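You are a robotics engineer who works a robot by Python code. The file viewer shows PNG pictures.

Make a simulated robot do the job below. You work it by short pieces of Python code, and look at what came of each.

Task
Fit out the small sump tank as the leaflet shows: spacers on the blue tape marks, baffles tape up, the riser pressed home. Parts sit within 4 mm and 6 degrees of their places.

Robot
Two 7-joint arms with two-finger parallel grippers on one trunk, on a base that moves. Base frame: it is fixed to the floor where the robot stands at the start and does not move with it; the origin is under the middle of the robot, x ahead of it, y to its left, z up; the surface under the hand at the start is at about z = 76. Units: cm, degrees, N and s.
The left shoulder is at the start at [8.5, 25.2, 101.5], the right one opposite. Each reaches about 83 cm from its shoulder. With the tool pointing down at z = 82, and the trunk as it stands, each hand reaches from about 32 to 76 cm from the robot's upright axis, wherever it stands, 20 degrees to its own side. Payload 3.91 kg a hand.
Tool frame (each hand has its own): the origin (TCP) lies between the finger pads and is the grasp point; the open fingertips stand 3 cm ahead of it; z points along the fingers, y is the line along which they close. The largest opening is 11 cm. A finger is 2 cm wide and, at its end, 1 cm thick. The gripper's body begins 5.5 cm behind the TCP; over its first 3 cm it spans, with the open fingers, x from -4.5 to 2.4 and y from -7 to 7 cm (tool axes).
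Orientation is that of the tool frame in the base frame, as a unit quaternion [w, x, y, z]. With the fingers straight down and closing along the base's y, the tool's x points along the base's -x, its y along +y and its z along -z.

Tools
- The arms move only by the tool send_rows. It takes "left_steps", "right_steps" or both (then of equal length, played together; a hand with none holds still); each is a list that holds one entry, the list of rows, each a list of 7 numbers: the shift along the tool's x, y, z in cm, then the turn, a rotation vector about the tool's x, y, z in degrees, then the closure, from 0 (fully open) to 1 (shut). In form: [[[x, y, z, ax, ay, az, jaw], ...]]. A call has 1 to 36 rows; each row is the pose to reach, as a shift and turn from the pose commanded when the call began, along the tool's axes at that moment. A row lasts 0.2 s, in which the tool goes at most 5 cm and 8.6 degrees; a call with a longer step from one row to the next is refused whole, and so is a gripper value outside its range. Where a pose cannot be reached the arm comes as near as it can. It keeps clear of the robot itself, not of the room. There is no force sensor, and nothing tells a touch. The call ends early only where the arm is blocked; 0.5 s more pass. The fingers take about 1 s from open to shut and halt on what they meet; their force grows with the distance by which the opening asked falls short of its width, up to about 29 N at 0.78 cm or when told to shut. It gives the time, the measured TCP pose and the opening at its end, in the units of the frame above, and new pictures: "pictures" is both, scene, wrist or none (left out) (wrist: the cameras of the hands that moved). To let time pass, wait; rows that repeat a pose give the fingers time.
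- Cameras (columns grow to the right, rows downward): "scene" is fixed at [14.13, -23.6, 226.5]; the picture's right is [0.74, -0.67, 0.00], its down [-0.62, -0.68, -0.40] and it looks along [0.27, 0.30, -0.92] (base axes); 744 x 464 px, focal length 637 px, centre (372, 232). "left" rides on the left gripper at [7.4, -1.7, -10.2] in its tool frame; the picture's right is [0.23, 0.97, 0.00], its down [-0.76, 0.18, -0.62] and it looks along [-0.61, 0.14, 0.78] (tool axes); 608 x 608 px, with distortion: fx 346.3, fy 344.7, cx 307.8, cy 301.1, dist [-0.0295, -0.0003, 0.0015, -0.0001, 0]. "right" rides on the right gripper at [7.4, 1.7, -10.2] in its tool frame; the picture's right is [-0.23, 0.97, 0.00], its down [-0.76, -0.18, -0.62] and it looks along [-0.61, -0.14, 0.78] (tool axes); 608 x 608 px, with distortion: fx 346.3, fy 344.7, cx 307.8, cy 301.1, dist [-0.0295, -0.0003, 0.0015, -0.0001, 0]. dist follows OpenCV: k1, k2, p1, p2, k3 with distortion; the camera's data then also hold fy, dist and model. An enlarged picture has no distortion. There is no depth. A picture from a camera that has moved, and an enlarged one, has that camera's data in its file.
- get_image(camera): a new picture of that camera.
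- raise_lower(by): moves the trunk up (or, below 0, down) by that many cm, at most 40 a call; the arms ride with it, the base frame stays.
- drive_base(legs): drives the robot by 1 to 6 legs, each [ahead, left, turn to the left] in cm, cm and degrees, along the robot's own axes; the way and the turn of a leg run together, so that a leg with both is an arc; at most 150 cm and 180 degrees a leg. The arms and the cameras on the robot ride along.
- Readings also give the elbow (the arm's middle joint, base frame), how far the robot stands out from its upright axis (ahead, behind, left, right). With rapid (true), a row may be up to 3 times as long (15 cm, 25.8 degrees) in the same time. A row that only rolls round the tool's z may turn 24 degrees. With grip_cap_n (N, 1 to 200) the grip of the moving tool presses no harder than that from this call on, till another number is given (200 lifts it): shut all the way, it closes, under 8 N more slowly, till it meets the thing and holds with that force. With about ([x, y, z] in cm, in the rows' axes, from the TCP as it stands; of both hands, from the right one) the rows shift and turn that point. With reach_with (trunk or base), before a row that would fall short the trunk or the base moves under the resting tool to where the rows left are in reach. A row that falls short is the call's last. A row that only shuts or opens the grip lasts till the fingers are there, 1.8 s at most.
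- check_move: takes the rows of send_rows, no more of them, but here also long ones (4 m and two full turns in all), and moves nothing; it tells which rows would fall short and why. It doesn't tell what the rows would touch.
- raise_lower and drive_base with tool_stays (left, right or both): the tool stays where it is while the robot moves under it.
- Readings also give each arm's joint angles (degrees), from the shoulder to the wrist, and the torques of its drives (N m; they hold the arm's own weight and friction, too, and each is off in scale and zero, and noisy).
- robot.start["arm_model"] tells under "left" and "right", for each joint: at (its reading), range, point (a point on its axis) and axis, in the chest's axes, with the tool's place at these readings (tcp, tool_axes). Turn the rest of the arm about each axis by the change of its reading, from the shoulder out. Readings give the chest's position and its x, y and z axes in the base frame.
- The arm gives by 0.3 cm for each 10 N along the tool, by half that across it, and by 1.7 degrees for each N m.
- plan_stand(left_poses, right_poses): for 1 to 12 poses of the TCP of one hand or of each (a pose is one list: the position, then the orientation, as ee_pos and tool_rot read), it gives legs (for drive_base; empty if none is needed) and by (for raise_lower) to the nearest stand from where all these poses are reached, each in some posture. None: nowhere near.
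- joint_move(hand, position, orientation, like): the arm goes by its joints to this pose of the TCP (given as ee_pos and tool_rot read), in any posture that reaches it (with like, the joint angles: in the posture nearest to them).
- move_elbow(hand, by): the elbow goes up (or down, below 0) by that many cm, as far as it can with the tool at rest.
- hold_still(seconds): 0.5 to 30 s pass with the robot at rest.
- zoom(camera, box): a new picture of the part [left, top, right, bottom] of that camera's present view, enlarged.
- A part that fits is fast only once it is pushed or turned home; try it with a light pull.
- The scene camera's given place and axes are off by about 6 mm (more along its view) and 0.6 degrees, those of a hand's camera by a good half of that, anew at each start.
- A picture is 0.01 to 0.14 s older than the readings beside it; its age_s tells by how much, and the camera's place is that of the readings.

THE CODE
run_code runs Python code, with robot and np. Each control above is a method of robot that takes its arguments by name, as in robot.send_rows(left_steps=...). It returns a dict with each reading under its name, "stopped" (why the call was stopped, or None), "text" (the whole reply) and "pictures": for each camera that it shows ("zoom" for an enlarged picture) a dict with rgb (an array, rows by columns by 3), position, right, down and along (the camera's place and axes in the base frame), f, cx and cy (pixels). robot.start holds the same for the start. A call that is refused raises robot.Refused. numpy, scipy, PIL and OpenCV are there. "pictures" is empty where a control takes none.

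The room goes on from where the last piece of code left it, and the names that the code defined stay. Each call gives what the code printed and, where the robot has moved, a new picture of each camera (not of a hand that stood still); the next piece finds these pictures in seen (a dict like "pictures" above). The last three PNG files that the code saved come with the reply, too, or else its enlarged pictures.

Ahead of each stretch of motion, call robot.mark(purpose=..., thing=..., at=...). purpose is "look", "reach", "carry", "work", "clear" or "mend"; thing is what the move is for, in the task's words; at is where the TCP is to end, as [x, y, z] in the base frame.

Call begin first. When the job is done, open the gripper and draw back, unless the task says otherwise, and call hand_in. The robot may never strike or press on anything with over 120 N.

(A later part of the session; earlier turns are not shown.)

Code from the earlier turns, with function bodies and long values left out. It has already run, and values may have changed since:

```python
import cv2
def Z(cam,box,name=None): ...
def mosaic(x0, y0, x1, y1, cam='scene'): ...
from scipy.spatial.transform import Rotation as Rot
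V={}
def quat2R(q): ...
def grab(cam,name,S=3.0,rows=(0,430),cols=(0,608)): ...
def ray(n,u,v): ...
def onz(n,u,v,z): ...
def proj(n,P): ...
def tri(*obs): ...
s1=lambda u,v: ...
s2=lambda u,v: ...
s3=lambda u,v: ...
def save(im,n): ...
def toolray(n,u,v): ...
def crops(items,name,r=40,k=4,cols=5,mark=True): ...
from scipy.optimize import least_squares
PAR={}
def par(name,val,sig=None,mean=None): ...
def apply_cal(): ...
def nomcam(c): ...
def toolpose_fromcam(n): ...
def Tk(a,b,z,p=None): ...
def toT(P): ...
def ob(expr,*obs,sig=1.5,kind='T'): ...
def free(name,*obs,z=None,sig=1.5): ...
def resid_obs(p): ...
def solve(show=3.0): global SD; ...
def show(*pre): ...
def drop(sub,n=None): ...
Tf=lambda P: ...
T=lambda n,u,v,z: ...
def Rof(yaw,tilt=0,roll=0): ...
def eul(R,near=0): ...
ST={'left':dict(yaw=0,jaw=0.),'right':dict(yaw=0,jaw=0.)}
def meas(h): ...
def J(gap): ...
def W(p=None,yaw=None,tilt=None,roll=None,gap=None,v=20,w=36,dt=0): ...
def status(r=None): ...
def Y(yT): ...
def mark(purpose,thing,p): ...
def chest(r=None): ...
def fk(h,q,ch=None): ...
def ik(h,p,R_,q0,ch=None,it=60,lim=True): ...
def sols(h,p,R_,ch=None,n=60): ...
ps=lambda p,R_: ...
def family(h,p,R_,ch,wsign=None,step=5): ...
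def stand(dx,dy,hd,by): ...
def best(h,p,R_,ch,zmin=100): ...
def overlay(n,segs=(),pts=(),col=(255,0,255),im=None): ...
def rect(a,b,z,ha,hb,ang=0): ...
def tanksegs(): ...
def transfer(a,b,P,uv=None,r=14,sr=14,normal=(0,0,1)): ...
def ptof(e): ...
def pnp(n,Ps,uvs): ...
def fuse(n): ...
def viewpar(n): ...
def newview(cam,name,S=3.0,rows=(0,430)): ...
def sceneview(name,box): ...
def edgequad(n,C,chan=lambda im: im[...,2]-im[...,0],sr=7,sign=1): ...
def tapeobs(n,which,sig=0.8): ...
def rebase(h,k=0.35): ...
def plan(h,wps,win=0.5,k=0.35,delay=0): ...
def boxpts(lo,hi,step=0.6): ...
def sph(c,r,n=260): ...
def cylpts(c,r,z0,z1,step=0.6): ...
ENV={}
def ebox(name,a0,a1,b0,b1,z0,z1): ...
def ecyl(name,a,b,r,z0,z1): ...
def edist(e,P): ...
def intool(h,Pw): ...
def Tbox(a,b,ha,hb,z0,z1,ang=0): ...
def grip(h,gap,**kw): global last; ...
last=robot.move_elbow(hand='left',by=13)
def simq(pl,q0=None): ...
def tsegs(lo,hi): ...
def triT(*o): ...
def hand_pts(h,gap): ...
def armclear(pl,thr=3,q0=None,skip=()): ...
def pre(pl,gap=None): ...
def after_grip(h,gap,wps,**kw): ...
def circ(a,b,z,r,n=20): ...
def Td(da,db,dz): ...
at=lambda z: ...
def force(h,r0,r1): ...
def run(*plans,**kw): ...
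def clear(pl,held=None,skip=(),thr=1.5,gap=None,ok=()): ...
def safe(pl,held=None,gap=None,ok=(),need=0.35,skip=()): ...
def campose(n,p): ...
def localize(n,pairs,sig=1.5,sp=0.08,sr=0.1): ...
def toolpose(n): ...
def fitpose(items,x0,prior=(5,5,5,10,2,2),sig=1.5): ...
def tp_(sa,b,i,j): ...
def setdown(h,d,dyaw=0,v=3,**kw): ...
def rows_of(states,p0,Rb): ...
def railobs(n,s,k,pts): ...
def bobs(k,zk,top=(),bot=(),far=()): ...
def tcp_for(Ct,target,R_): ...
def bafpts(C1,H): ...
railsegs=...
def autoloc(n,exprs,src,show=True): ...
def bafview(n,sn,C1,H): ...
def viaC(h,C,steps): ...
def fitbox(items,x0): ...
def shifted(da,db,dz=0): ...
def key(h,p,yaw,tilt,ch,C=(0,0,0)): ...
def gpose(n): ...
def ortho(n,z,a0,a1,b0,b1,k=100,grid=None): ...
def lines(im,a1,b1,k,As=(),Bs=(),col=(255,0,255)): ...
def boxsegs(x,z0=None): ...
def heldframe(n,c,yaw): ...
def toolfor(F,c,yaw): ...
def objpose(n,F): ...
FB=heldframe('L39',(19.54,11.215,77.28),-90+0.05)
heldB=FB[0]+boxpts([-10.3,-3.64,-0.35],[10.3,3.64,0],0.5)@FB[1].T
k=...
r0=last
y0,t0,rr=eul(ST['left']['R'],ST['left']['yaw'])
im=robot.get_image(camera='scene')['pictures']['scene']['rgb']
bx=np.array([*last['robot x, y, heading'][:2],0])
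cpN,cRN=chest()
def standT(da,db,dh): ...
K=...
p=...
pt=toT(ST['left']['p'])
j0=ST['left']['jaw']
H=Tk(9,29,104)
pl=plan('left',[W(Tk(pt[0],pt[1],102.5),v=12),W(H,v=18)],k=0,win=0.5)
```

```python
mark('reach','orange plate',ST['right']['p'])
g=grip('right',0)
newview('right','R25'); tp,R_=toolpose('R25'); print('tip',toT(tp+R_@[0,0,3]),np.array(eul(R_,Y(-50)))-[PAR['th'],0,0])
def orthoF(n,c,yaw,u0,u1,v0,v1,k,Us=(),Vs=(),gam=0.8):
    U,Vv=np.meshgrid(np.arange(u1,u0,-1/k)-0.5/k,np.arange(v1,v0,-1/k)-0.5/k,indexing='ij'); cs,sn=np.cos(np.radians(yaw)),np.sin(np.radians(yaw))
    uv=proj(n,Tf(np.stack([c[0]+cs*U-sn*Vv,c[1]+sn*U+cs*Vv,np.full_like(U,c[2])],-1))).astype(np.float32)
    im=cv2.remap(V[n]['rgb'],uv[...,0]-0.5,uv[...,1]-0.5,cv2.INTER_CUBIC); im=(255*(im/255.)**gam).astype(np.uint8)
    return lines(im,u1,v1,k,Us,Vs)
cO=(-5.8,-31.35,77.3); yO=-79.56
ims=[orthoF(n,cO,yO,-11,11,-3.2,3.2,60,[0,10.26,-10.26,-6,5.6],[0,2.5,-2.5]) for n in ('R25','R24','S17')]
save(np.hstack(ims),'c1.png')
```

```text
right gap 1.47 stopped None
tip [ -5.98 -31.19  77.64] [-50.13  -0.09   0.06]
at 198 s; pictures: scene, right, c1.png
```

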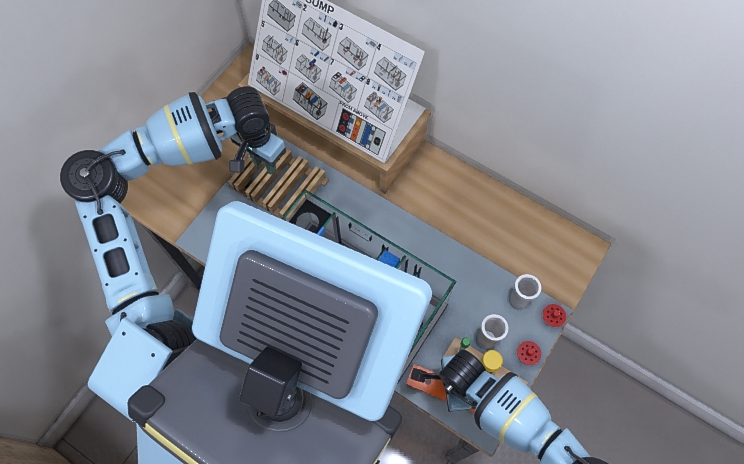

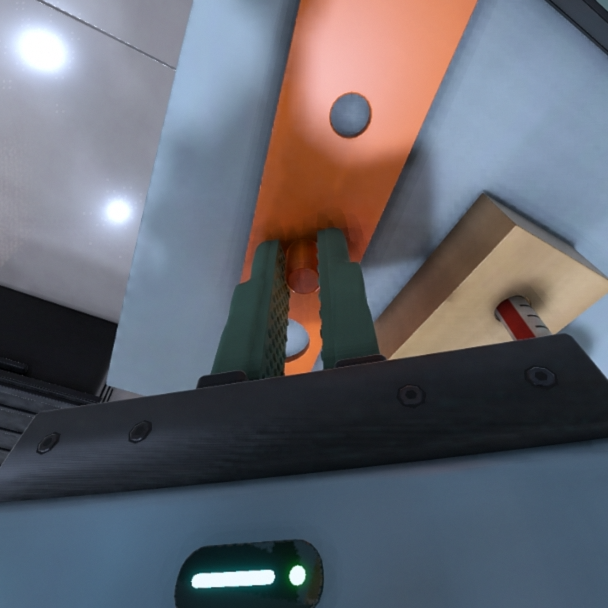

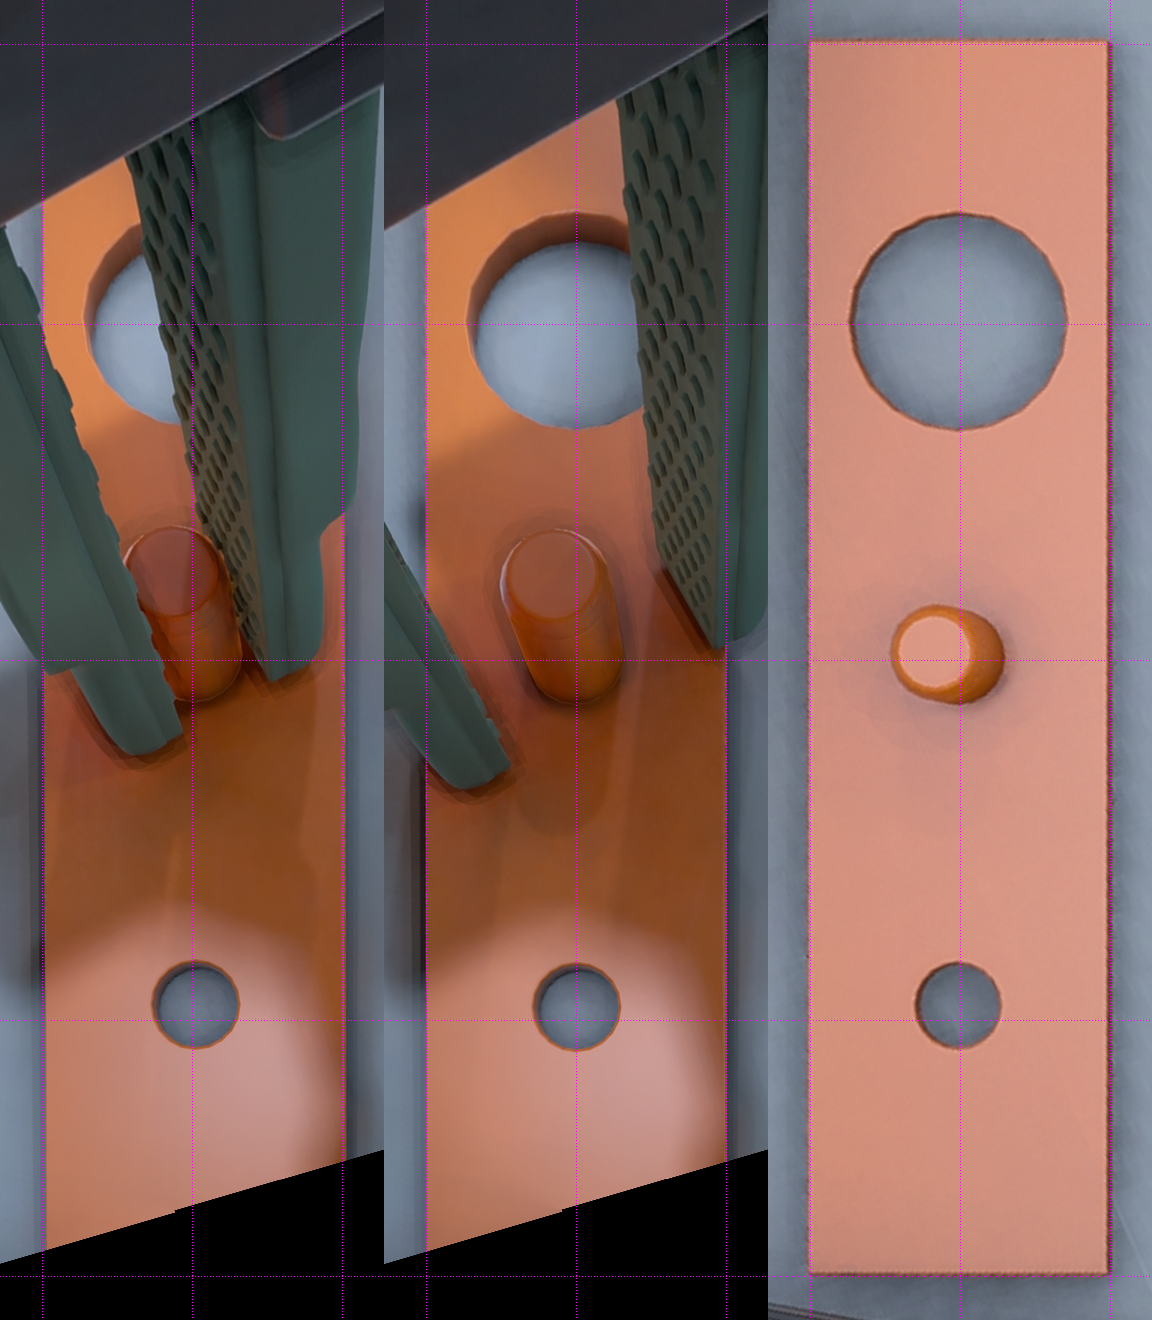

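```python
FO=heldframe('R25',(-5.83,-31.41,77.3),-79.39); print(FO)
heldO=FO[0]+boxpts([-10.29,-2.5,-0.42],[10.29,2.5,0],0.5)@FO[1].T
ENV.pop('oknob',None)
H,Rg=toolfor(FO,(0,4.215,96.9),0); e=eul(Rg,Y(30)); print(toT(H),np.array(e)-[PAR['th'],0,0])
pt=toT(ST['right']['p'])
pl=plan('right',[W(Tk(pt[0]-0.3,pt[1]-0.6,86),v=12),W(Tk(pt[0]-0.3,pt[1]-0.6,102),v=17),W(Tk(pt[0]+0.4,pt[1]+4,105.5),Y(-41),v=17),W(H+Td(0,-1,3.8),*e,v=18,w=38),W(H,v=7)],k=0,win=0.6)
if safe(pl,heldO,gap=1.5,ok=('held-table',)):
    mark('carry','orange plate',H-[0,0,3.6]); r=run(pl)
    newview('right','R26'); c,ang=objpose('R26',FO); print(c,ang)
    sceneview('S25',(320,190,400,260))
    i1=orthoF('R26',c,0,-11.3,9,-3.6,3.6,65,[0,-5.8,5.59,-10.29],[0,2.5,-2.5])
    i2=orthoF('R26',(0,4.215,95.87),0,-11.3,9,-9,9,65,[-10.49],[11.18-4.215])
    save(np.hstack([i1,i2]),'c1.png')
    S=rect(c[0],c[1],c[2],10.29,2.5,ang[0])+tanksegs()+railsegs()
    save(cv2.resize(cv2.addWeighted(V['S25']['rgb'],.5,overlay('S25',S),.5,0),None,fx=2.5,fy=2.5,interpolation=cv2.INTER_CUBIC),'c2.png')
    save(cv2.addWeighted(V['R26']['rgb'],.5,overlay('R26',S),.5,0),'c3.png')
```

```text
(array([-0.26, -0.03,  3.34]), array([[-0.87, -0.49, -0.  ],
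       [-0.49,  0.87, -0.  ],
       [ 0.  , -0.  , -1.  ]]))
[ -0.25   4.11 100.24] [29.26 -0.09  0.06]
right 24 rows; clearance: held-table 0.02@0.0, held-wallN 0.75@24.0, held-wallF 0.75@24.0, fing-table 0.8@0.0, held-stand 0.82@0.0, held-wallR 0.88@0.0, held-floor 0.98@0.0, body-thermo 1.25@0.0, cam-wallR 1.36@0.0, cam-wallN 1.46@0.0
  arm: clear | margin [41. 14. 41.  8. 51. 22. 52.] elbow z min 109 end [ 121.   -9.  -89.   80.  -84.   91. -120.   -4.  -27.  119.]
24 rows
left base [ 41.92  43.78 103.92] T [  8.97  28.9  103.92] yawT/tilt/roll [-0.16  0.23 -0.03] err [-0.01 -0.1  -0.08] gap 2.78 
    q [140.2, 60.9, -111.0, 96.2, 102.0, -90.1, 33.0] elbow [12.03, 50.83, 122.25] tq [13.37, -4.5, 9.2, -1.57, 0.01, 0.02, -0.01]
right base [ 39.21  17.37 100.16] T [ -0.28   4.01 100.16] yawT/tilt/roll [29.42 -0.19 -0.17] err [-0.01 -0.1  -0.08] gap 1.47 
    q [120.3, -9.3, -88.8, 80.2, -85.2, 91.0, -119.9] elbow [43.77, -12.91, 118.35] tq [16.18, 1.98, 6.65, -0.63, 0.01, -0.01, -0.03]
t 203.2 stopped None chest [6.63, -5.19, 116.27] base [2.74, -6.31, 14.1]
[-0.01  4.22 96.82] [0.16 0.   0.25]
6.00015688735488 320.00135965485686 189.98443195188915
at 203 s; pictures: scene, right, c1.png, c2.png, c3.png
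```

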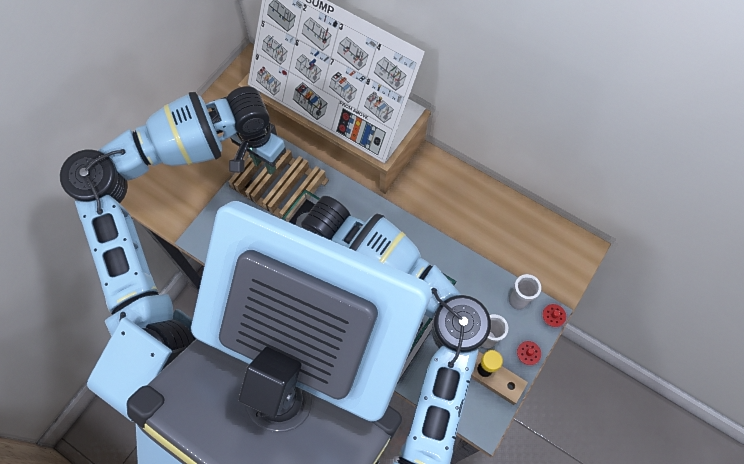

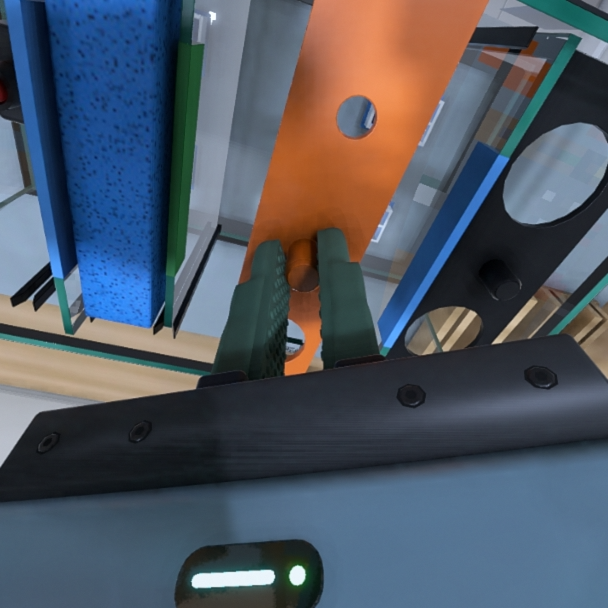

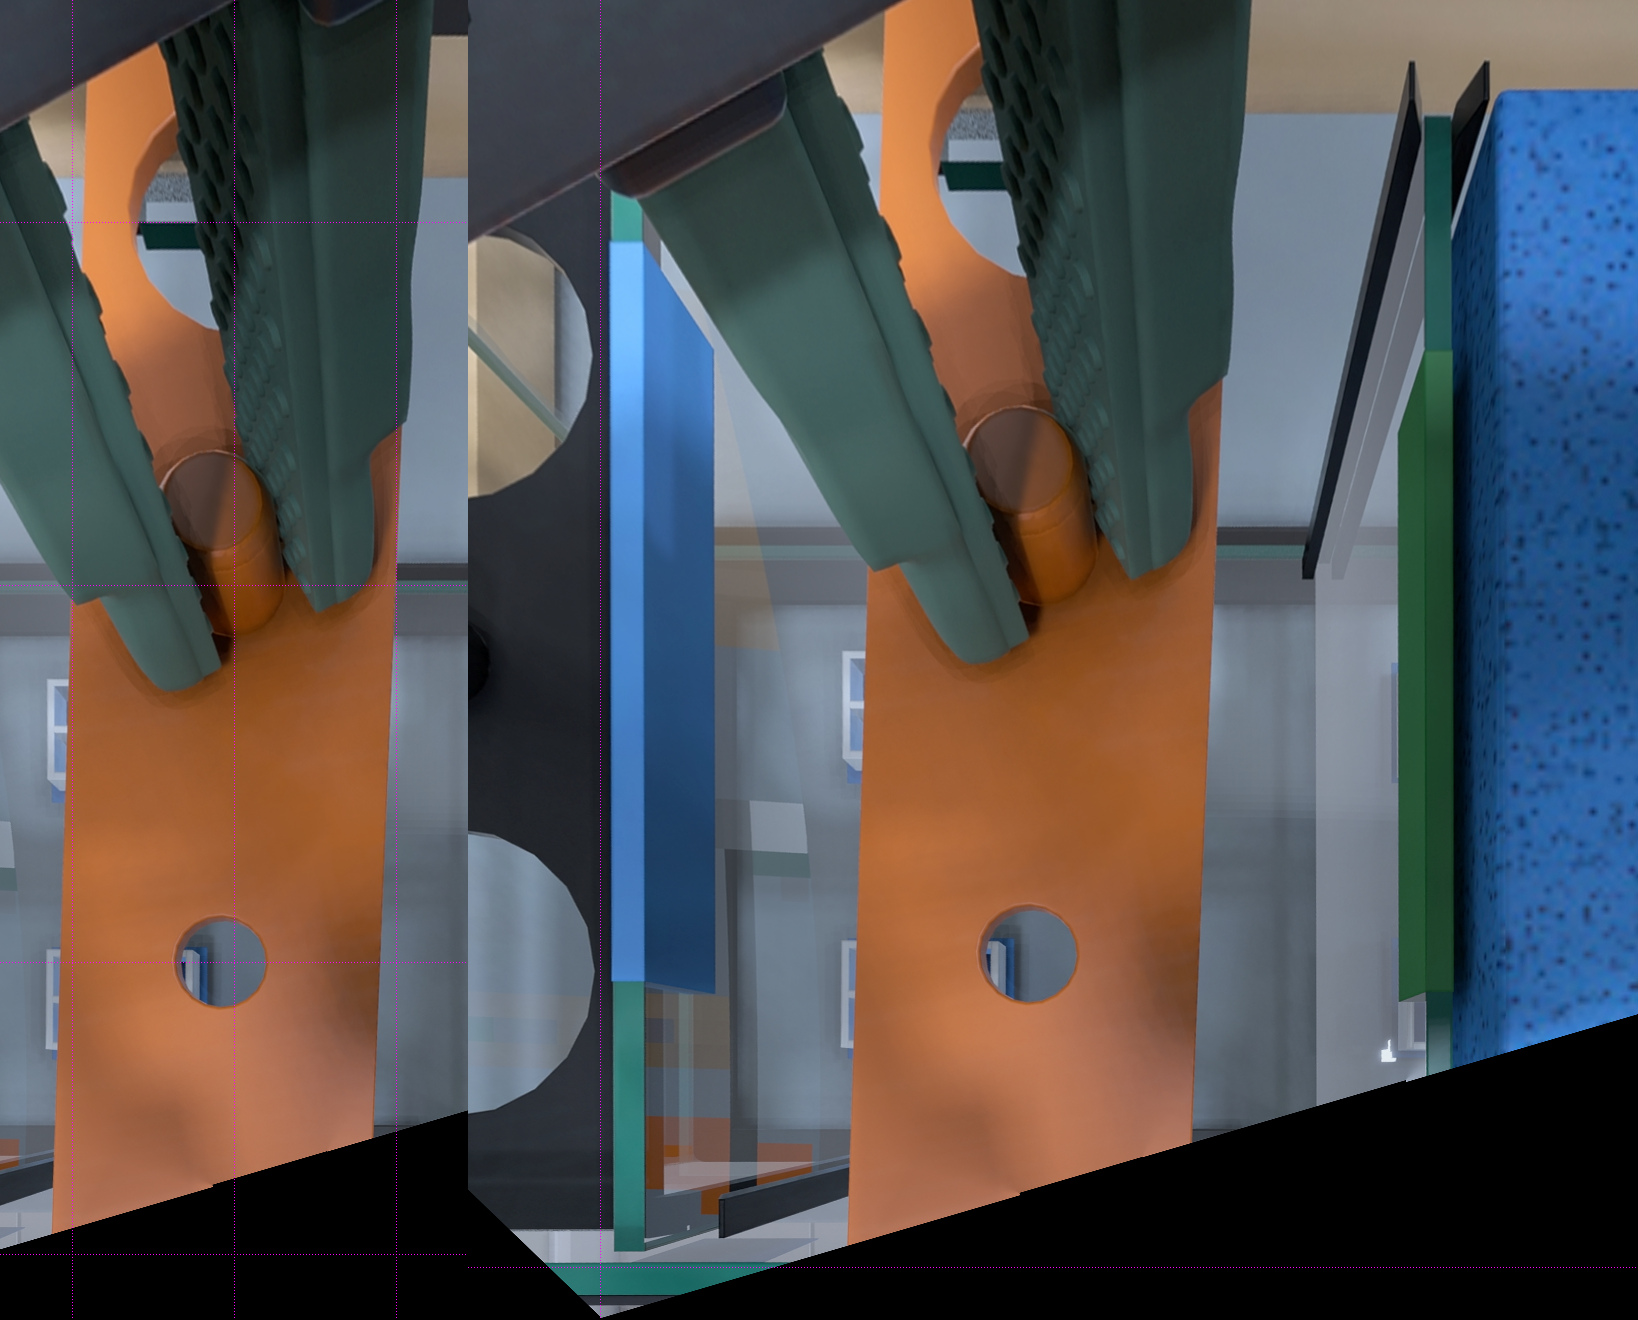

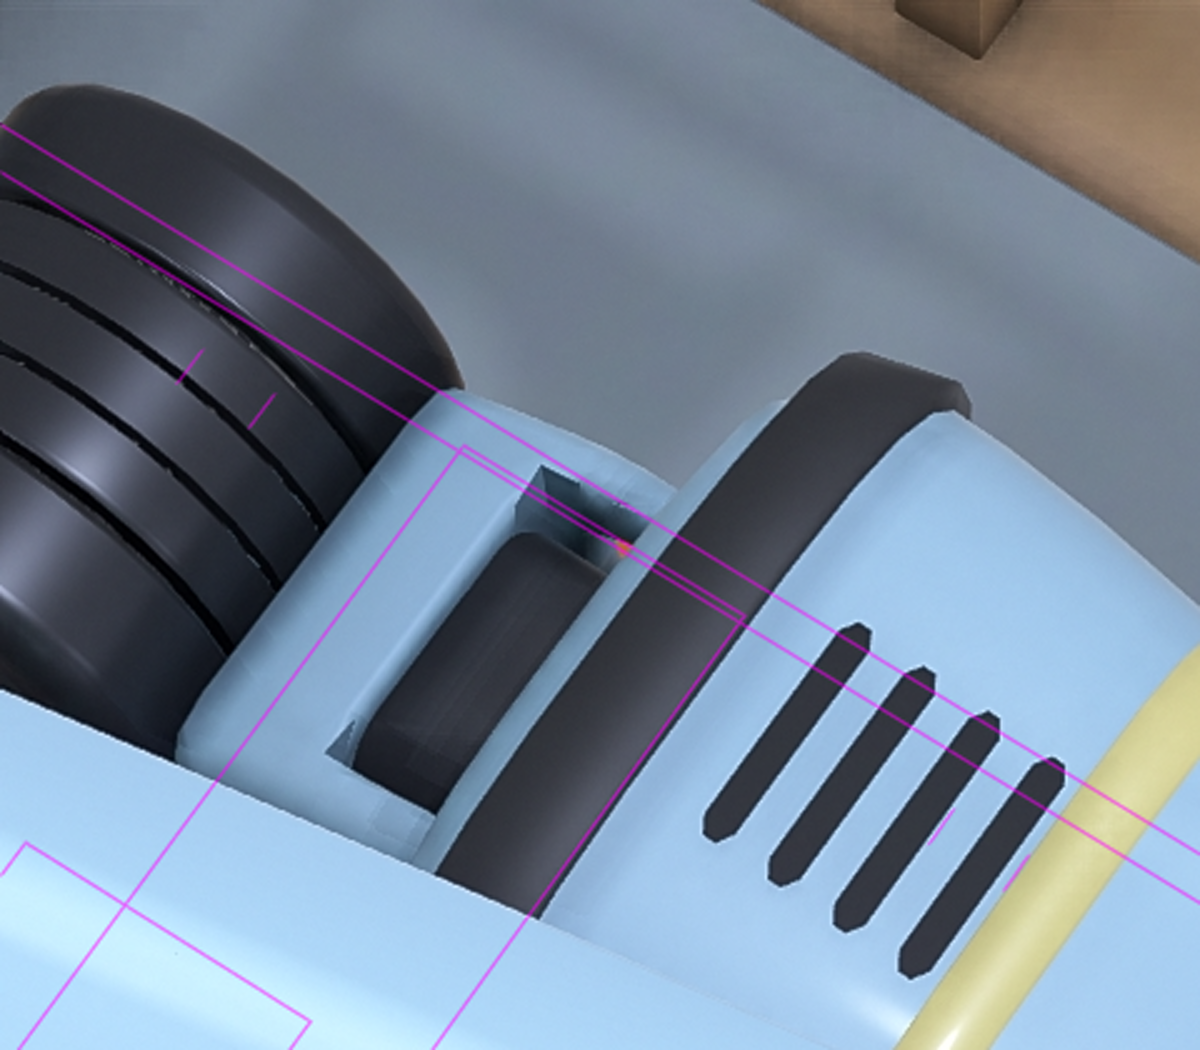

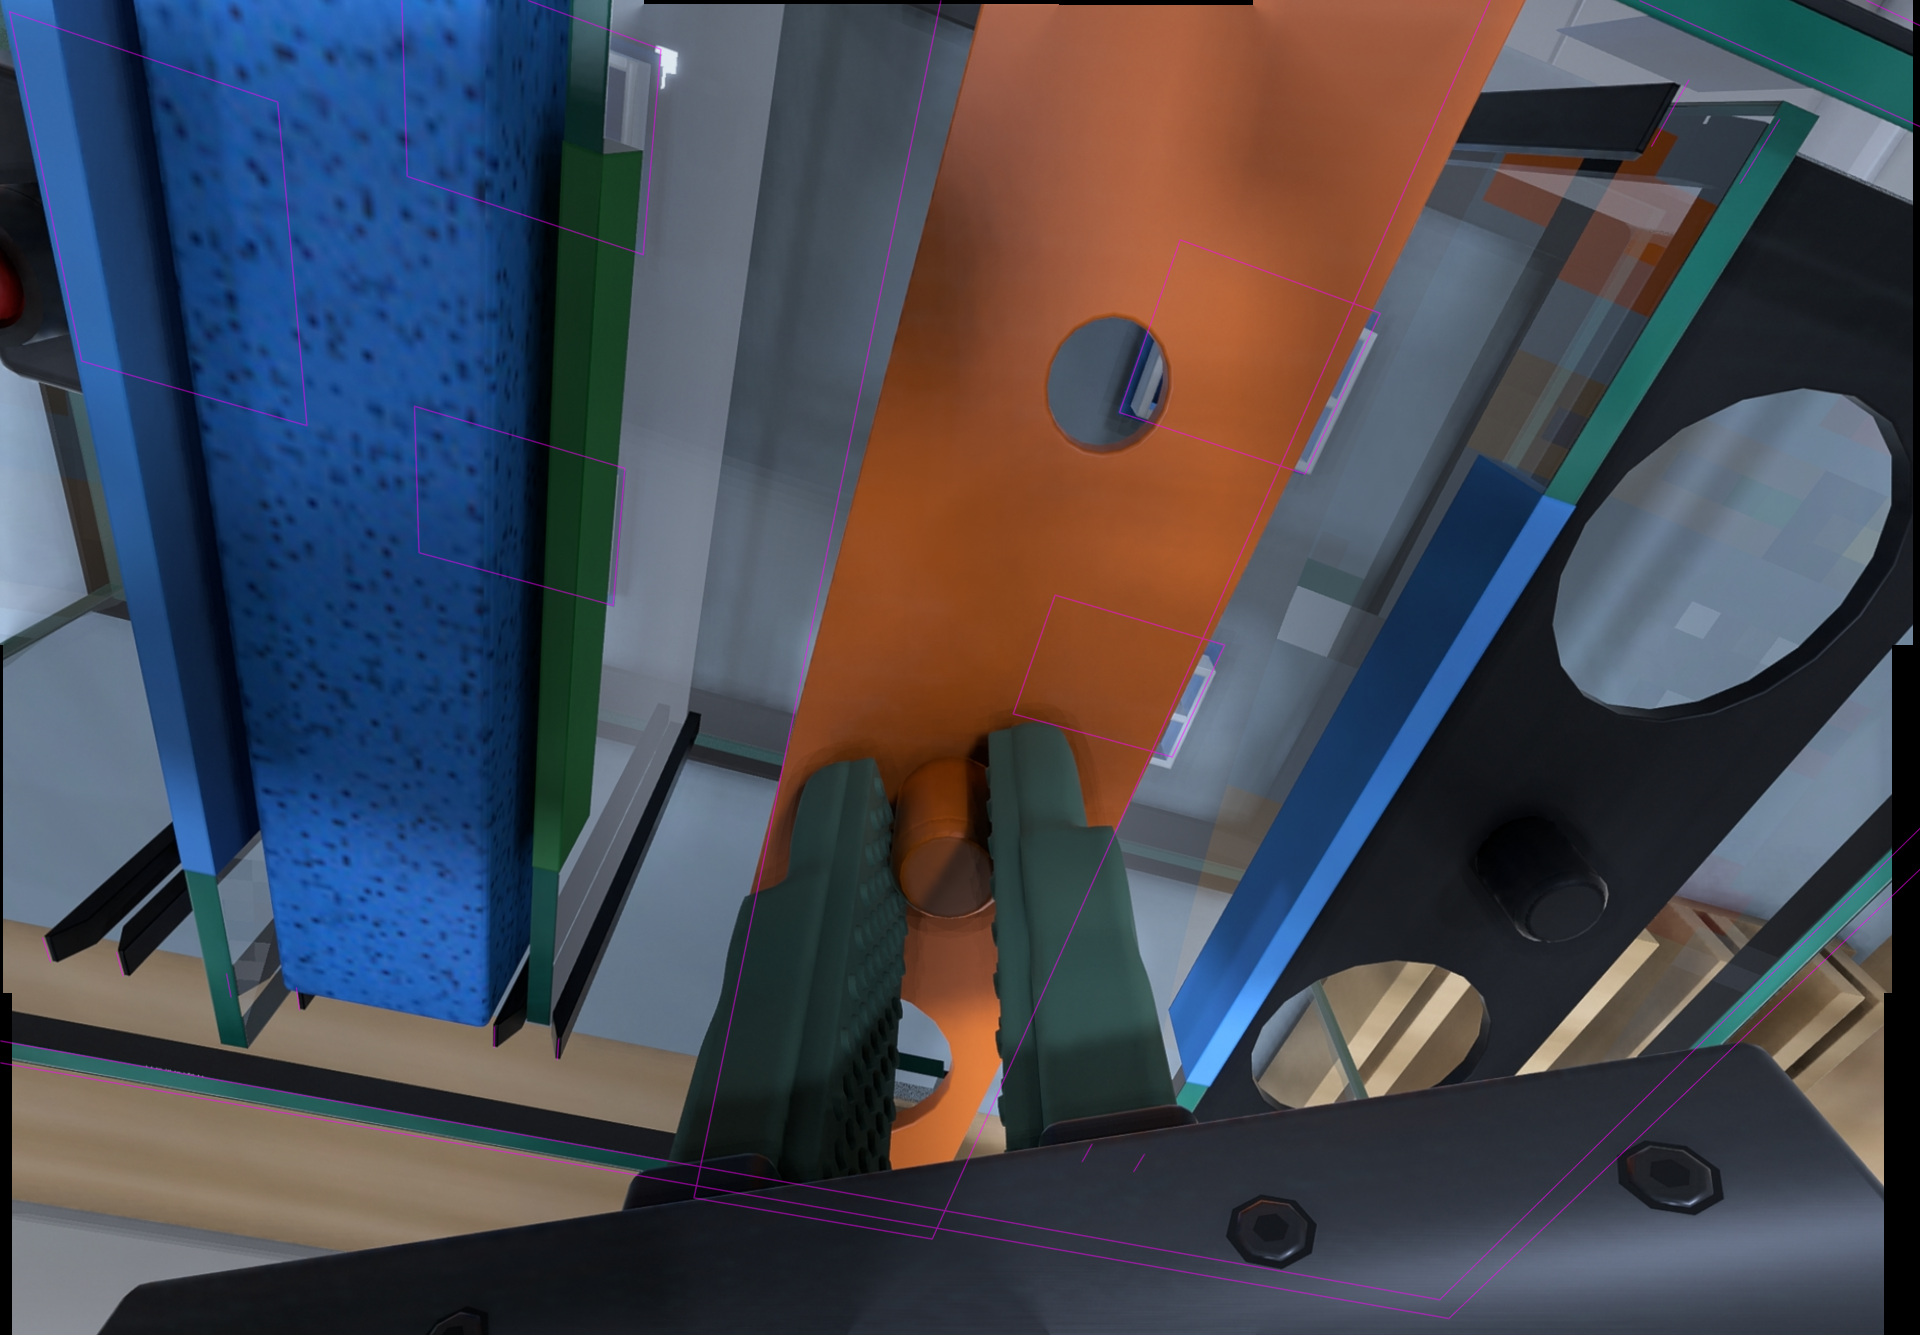

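```python
from scipy.ndimage import map_coordinates, gaussian_filter
def placeM(x,m): return Tf(np.array(m,float)@Rot.from_euler('ZXY',x[3:6],degrees=True).as_matrix().T+x[:3])
def edgefit(views,curves,x0,feat,prior=(1,1,1,5,5,5),rad=(45,14,6,4),minc=6,show=None):
    """curves: list of (points Nx3 in the model, outward normals Nx3, sign); feat(im)-> scalar image, larger inside"""
    x=np.array(x0,float); x0=x.copy(); F={n:gaussian_filter(feat(V[n]['rgb'].astype(float)),1.0) for n in views}
    for r in rad:
        obs=[]
        for n in views:
            for P,N,sg in (curves[n] if isinstance(curves,dict) else curves):
                u=proj(n,placeM(x,P)); t=np.gradient(u,axis=0); t/=np.linalg.norm(t,axis=1,keepdims=True); nn=np.c_[-t[:,1],t[:,0]]
                nn*=np.sign(((proj(n,placeM(x,P+0.05*N))-u)*nn).sum(1))[:,None]
                s=np.arange(-r,r+.01,0.25); Q=u[:,None]+s[None,:,None]*nn[:,None]
                val=map_coordinates(F[n],[Q[...,1]-0.5,Q[...,0]-0.5],order=1,cval=np.nan); g=-sg*np.gradient(val,0.25,axis=1); g[np.isnan(g)]=-9
                i=g.argmax(1); ok=(g.max(1)>minc/3)&(i>0)&(i<len(s)-1)
                obs.append((n,P[ok],nn[ok],(u+s[i][:,None]*nn)[ok]))
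        f=lambda x: np.r_[np.concatenate([((proj(n,placeM(x,P))-q)*nn).sum(1) for n,P,nn,q in obs if len(P)]),(x-x0)/prior]
        s_=least_squares(f,x,loss='cauchy',f_scale=1.0); x=s_.x
    print('pose',x.round(2),'±',np.sqrt(np.diag(np.linalg.inv(s_.jac.T@s_.jac))).round(2),'n',[len(o[1]) for o in obs],'med res %.2f'%np.median(np.abs(s_.fun[:-6])))
    if show:
        n=views[0]; im=V[n]['rgb'].copy()
        for m,P,nn,q in obs:
            if m==n:
                for a,b in zip(q,proj(n,placeM(x,P))): cv2.circle(im,(int(a[0]),int(a[1])),3,(0,255,0),1); cv2.circle(im,(int(b[0]),int(b[1])),1,(255,0,255),-1)
        save(im,show)
    return x
def lineC(u0,u1,v,n=25,z=0): return (np.c_[np.linspace(u0,u1,n),np.full(n,v),np.full(n,z)],np.tile([0,np.sign(v),0],(n,1)).astype(float),1)
def arcC(u,v,r,a0,a1,n=24,z=0,sg=-1):
    t=np.radians(np.linspace(a0,a1,n)); N=np.c_[np.cos(t),np.sin(t),0*t]; return (N*r+[u,v,z],N,sg)
orange=lambda im: 200*(im[...,0]-im[...,2])/(im.sum(-1)+30)
cur=[lineC(-9.6,-0.5,2.5),lineC(5.5,7.5,2.5,8),lineC(-8.2,2.0,-2.5),arcC(-5.8,0,0.71,100,260,14),arcC(5.59,0,1.79,115,170,10)]
x25=edgefit(['R25'],cur,[-5.83,-31.41,77.3,-79.39,0,0],orange,rad=(14,6,4))
x26=edgefit(['R26'],cur,[-0.01,4.22,96.82,-2,0,-2],orange,rad=(20,10,6,4),show='c1.png')
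```

```text
pose [ -5.84 -31.42  77.33 -79.4    0.27   0.03] ± [0.   0.01 0.02 0.03 0.65 0.09] n [25, 8, 25, 14, 10] med res 0.24
pose [ 0.04  4.23 96.7  -2.31  1.59 -1.62] ± [0.01 0.   0.02 0.03 0.62 0.1 ] n [25, 8, 25, 14, 10] med res 0.24
at 203 s; pictures: c1.png
```

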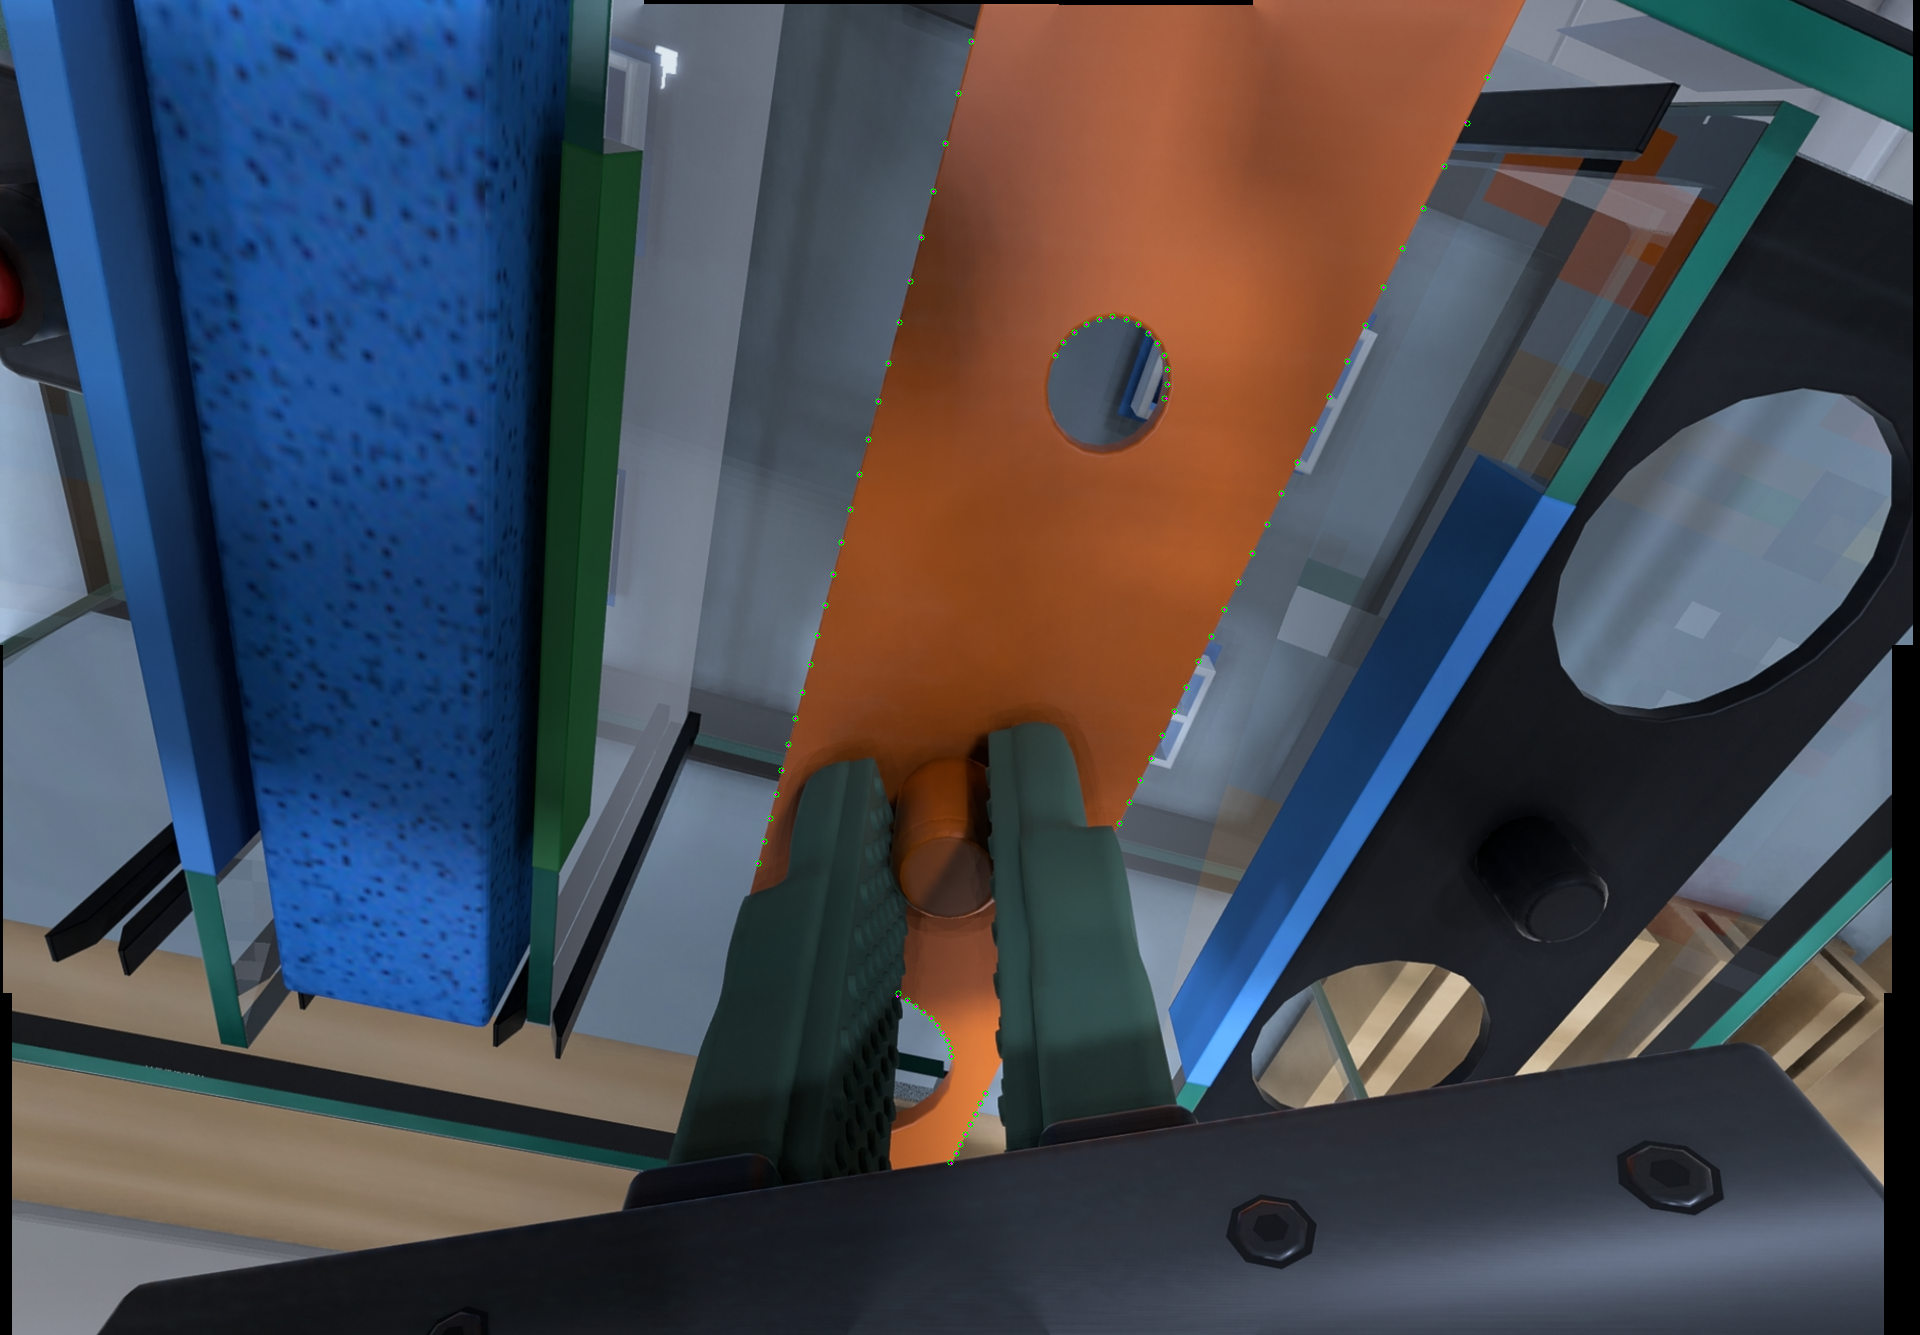

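```python
Rth=Rot.from_euler('z',PAR['th'],degrees=True).as_matrix()
def poseM(x): return Tk(*x[:3]),Rth@Rot.from_euler('ZXY',x[3:6],degrees=True).as_matrix()
def wp(h,xfit,xdes,v=3,w=12,**kw):
    p1,R1=poseM(xfit); p2,R2=poseM(xdes); D=R2@R1.T
    return W(p2+D@(ST[h]['p']-p1),*eul(D@ST[h]['R'],ST[h]['yaw']),v=v,w=w,**kw)
def heldfrom(h,x,P): return intool(h,placeM(x,P))
xf=x26.copy(); xf[4]=1.0
heldO=heldfrom('right',xf,boxpts([-10.29,-2.5,-0.42],[10.29,2.5,0],0.5))
des=lambda z:[0.06,4.17,z,0.2,0,0]
r0=last
pl=plan('right',[wp('right',xf,des(96.2),v=1.5,w=6),wp('right',xf,des(95.1),v=2.5),wp('right',xf,des(93.25),v=2)],k=0,win=0.3)
if safe(pl,heldO,gap=1.5,ok=('held-',)):
    r=run(pl); print(force('right',r0,r)); newview('right','R27')
    x27=edgefit(['R27'],cur,des(93.28),orange,rad=(25,10,6,4))
    S=rect(0,4.215,93.28,10.29,2.5,0)+tanksegs()+railsegs()
    save(cv2.addWeighted(V['R27']['rgb'],.5,overlay('R27',S),.5,0),'c3.png')
```

```text
right 11 rows; clearance: held-ledge2F -0.37@7.0, held-ledge2N -0.25@7.0, held-wallF 0.11@4.0, held-wallN 0.22@2.5
  arm: clear | margin [50. 13. 56. 64. 78. 23. 48.] elbow z min 116 end [ 117.  -10.  -91.   79.  -86.   90. -123.   -3.  -26.  116.]
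11 rows
left base [ 41.93  43.77 103.92] T [  8.97  28.89 103.92] yawT/tilt/roll [-0.16  0.23 -0.03] err [ 0.   -0.11 -0.08] gap 2.78 
    q [140.2, 60.9, -111.0, 96.2, 102.0, -90.1, 33.0] elbow [12.03, 50.83, 122.25] tq [13.48, -4.82, 9.29, -1.76, -0.02, -0.02, -0.01]
right base [39.35 17.55 96.92] T [-0.1   4.15 96.92] yawT/tilt/roll [31.78  1.9   0.06] err [0.   0.06 0.12] gap 1.47 
    q [117.1, -10.2, -91.3, 78.3, -86.2, 89.8, -123.6] elbow [43.72, -12.51, 116.29] tq [16.26, 1.39, 6.1, 0.12, 0.0, 0.02, -0.08]
t 205.6 stopped None chest [6.63, -5.2, 116.27] base [2.74, -6.31, 14.1]
[-1.37 -0.97 -0.17]
pose [-0.    4.18 93.41  0.07  0.21  0.12] ± [0.   0.   0.02 0.04 0.63 0.11] n [25, 8, 25, 14, 10] med res 0.24
at 206 s; pictures: scene, right, c3.png
```

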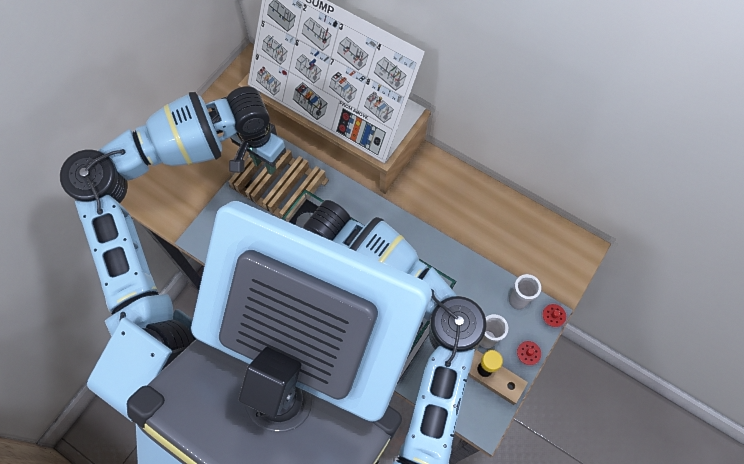

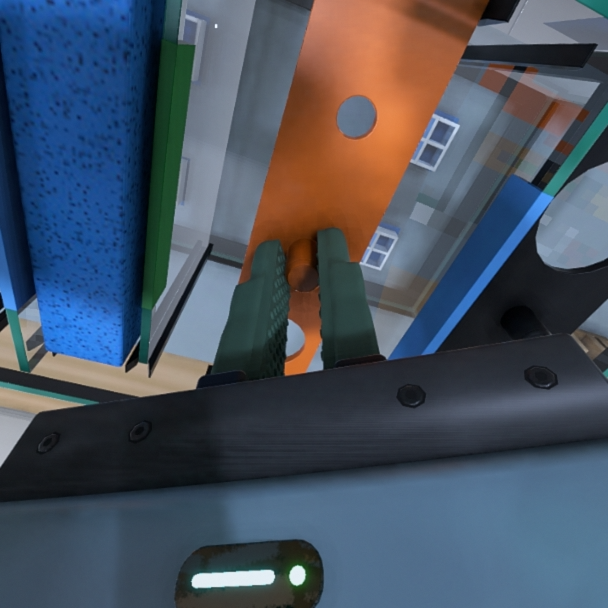

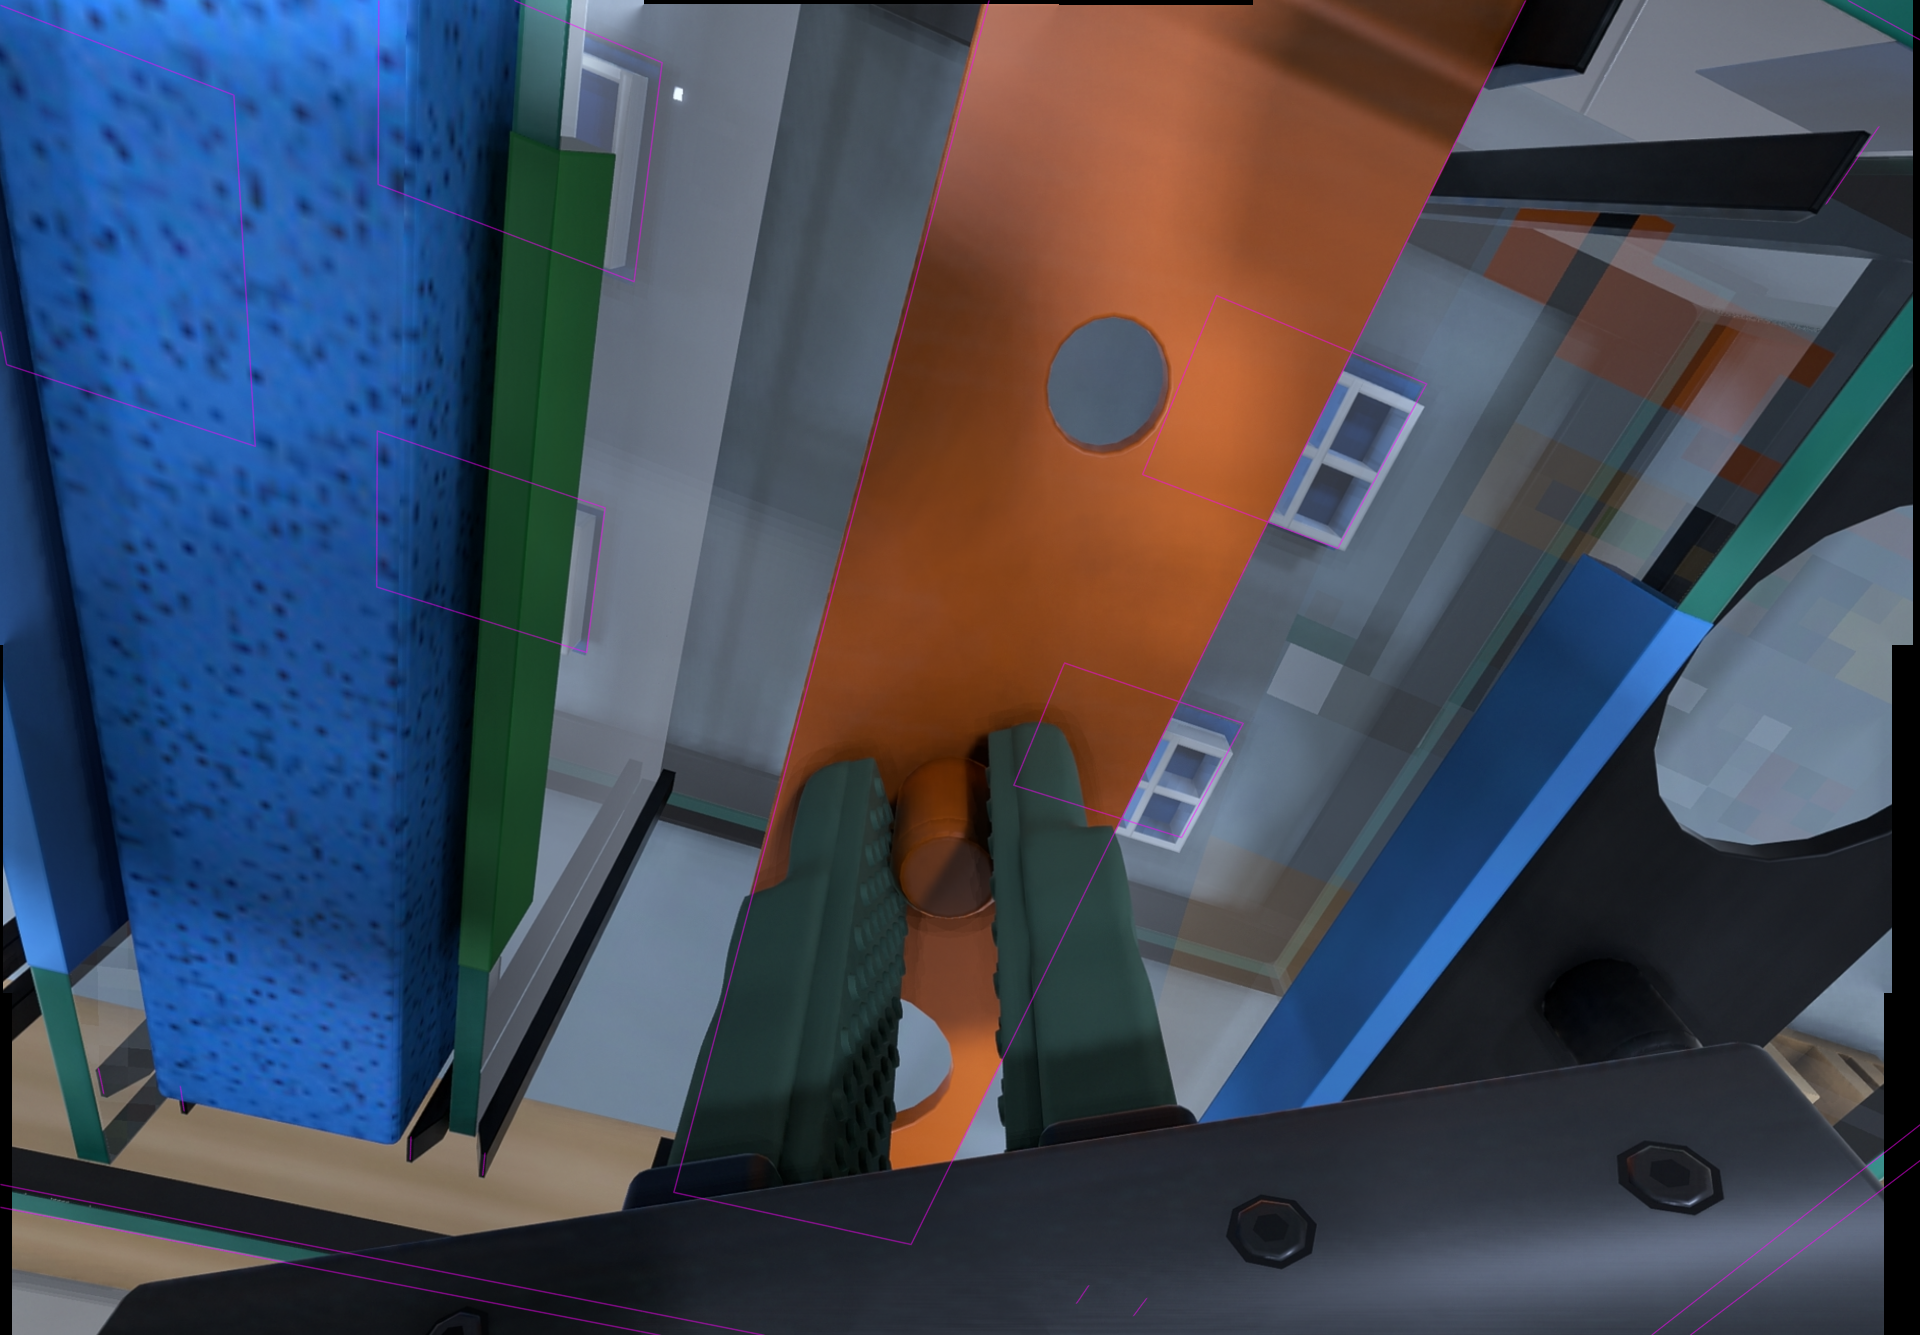

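```python
mark('clear','orange plate',ST['right']['p']); grip('right',3.0)
newview('right','R28'); x28=edgefit(['R28'],[lineC(-9.6,-1.5,2.5),lineC(-8.2,-0.5,-2.5),arcC(-5.8,0,0.71,100,260,14),arcC(5.59,0,1.79,115,200,10)],x27,orange,rad=(10,6,4))
it=[]
for n in V:
    if n in('SF',): continue
    P=np.array([Tk(2.22,-28.46,90),Tk(2.28,-35,88),Tk(9.25,-32.1,86)]); w=V[n]
    if (((P-w['position'])@w['along'])<3).any(): continue
    u=proj(n,P); Hh,Ww=w['rgb'].shape[:2]
    if ((u[:,0]>0)&(u[:,0]<Ww)&(u[:,1]>0)&(u[:,1]<min(Hh,1050 if n[0]!='S' else 9999))).sum()>=2: print(n,u.round(0).tolist(),'cam',toT(w['position']).round(0))
```

```text
right gap 2.97 stopped None
pose [ 0.    4.16 93.31  0.09  0.02 -0.17] ± [0.   0.   0.02 0.05 0.61 0.13] n [25, 25, 14, 9] med res 0.25
R0 [[795.0, 798.0], [642.0, 847.0], [830.0, 924.0]] cam [-10. -16. 118.]
S0 [[1832.0, 1577.0], [1982.0, 1687.0], [1997.0, 1500.0]] cam [-35. -30. 226.]
R1 [[800.0, 795.0], [646.0, 844.0], [834.0, 922.0]] cam [-10. -17. 118.]
R2 [[802.0, 795.0], [648.0, 845.0], [836.0, 923.0]] cam [-10. -17. 118.]
S2 [[92.0, 77.0], [242.0, 187.0], [257.0, -0.0]] cam [-35. -30. 226.]
R3 [[1733.0, 466.0], [1313.0, 523.0], [1416.0, 756.0]] cam [ -5. -40. 109.]
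S3 [[332.0, 617.0], [482.0, 727.0], [497.0, 540.0]] cam [-35. -30. 226.]
R5 [[408.0, 844.0], [204.0, 853.0], [483.0, 988.0]] cam [ -7. -14. 110.]
R6 [[348.0, 937.0], [126.0, 936.0], [446.0, 1065.0]] cam [ -8. -14. 106.]
R7 [[369.0, 924.0], [151.0, 924.0], [460.0, 1055.0]] cam [ -8. -14. 107.]
L24 [[294.0, 562.0], [83.0, 484.0], [274.0, 691.0]] cam [-13. -13. 119.]
L25 [[179.0, 660.0], [-61.0, 570.0], [177.0, 793.0]] cam [-12. -13. 114.]
L28 [[215.0, 441.0], [13.0, 368.0], [209.0, 589.0]] cam [-11.  -9. 122.]
L29 [[105.0, 494.0], [-123.0, 411.0], [124.0, 649.0]] cam [-11.  -9. 117.]
S17 [[902.0, 1007.0], [1052.0, 1117.0], [1067.0, 930.0]] cam [-35. -30. 226.]
at 206 s; pictures: scene, right, 1192_zoom.png, 1193_zoom.png, 1194_zoom.png
```

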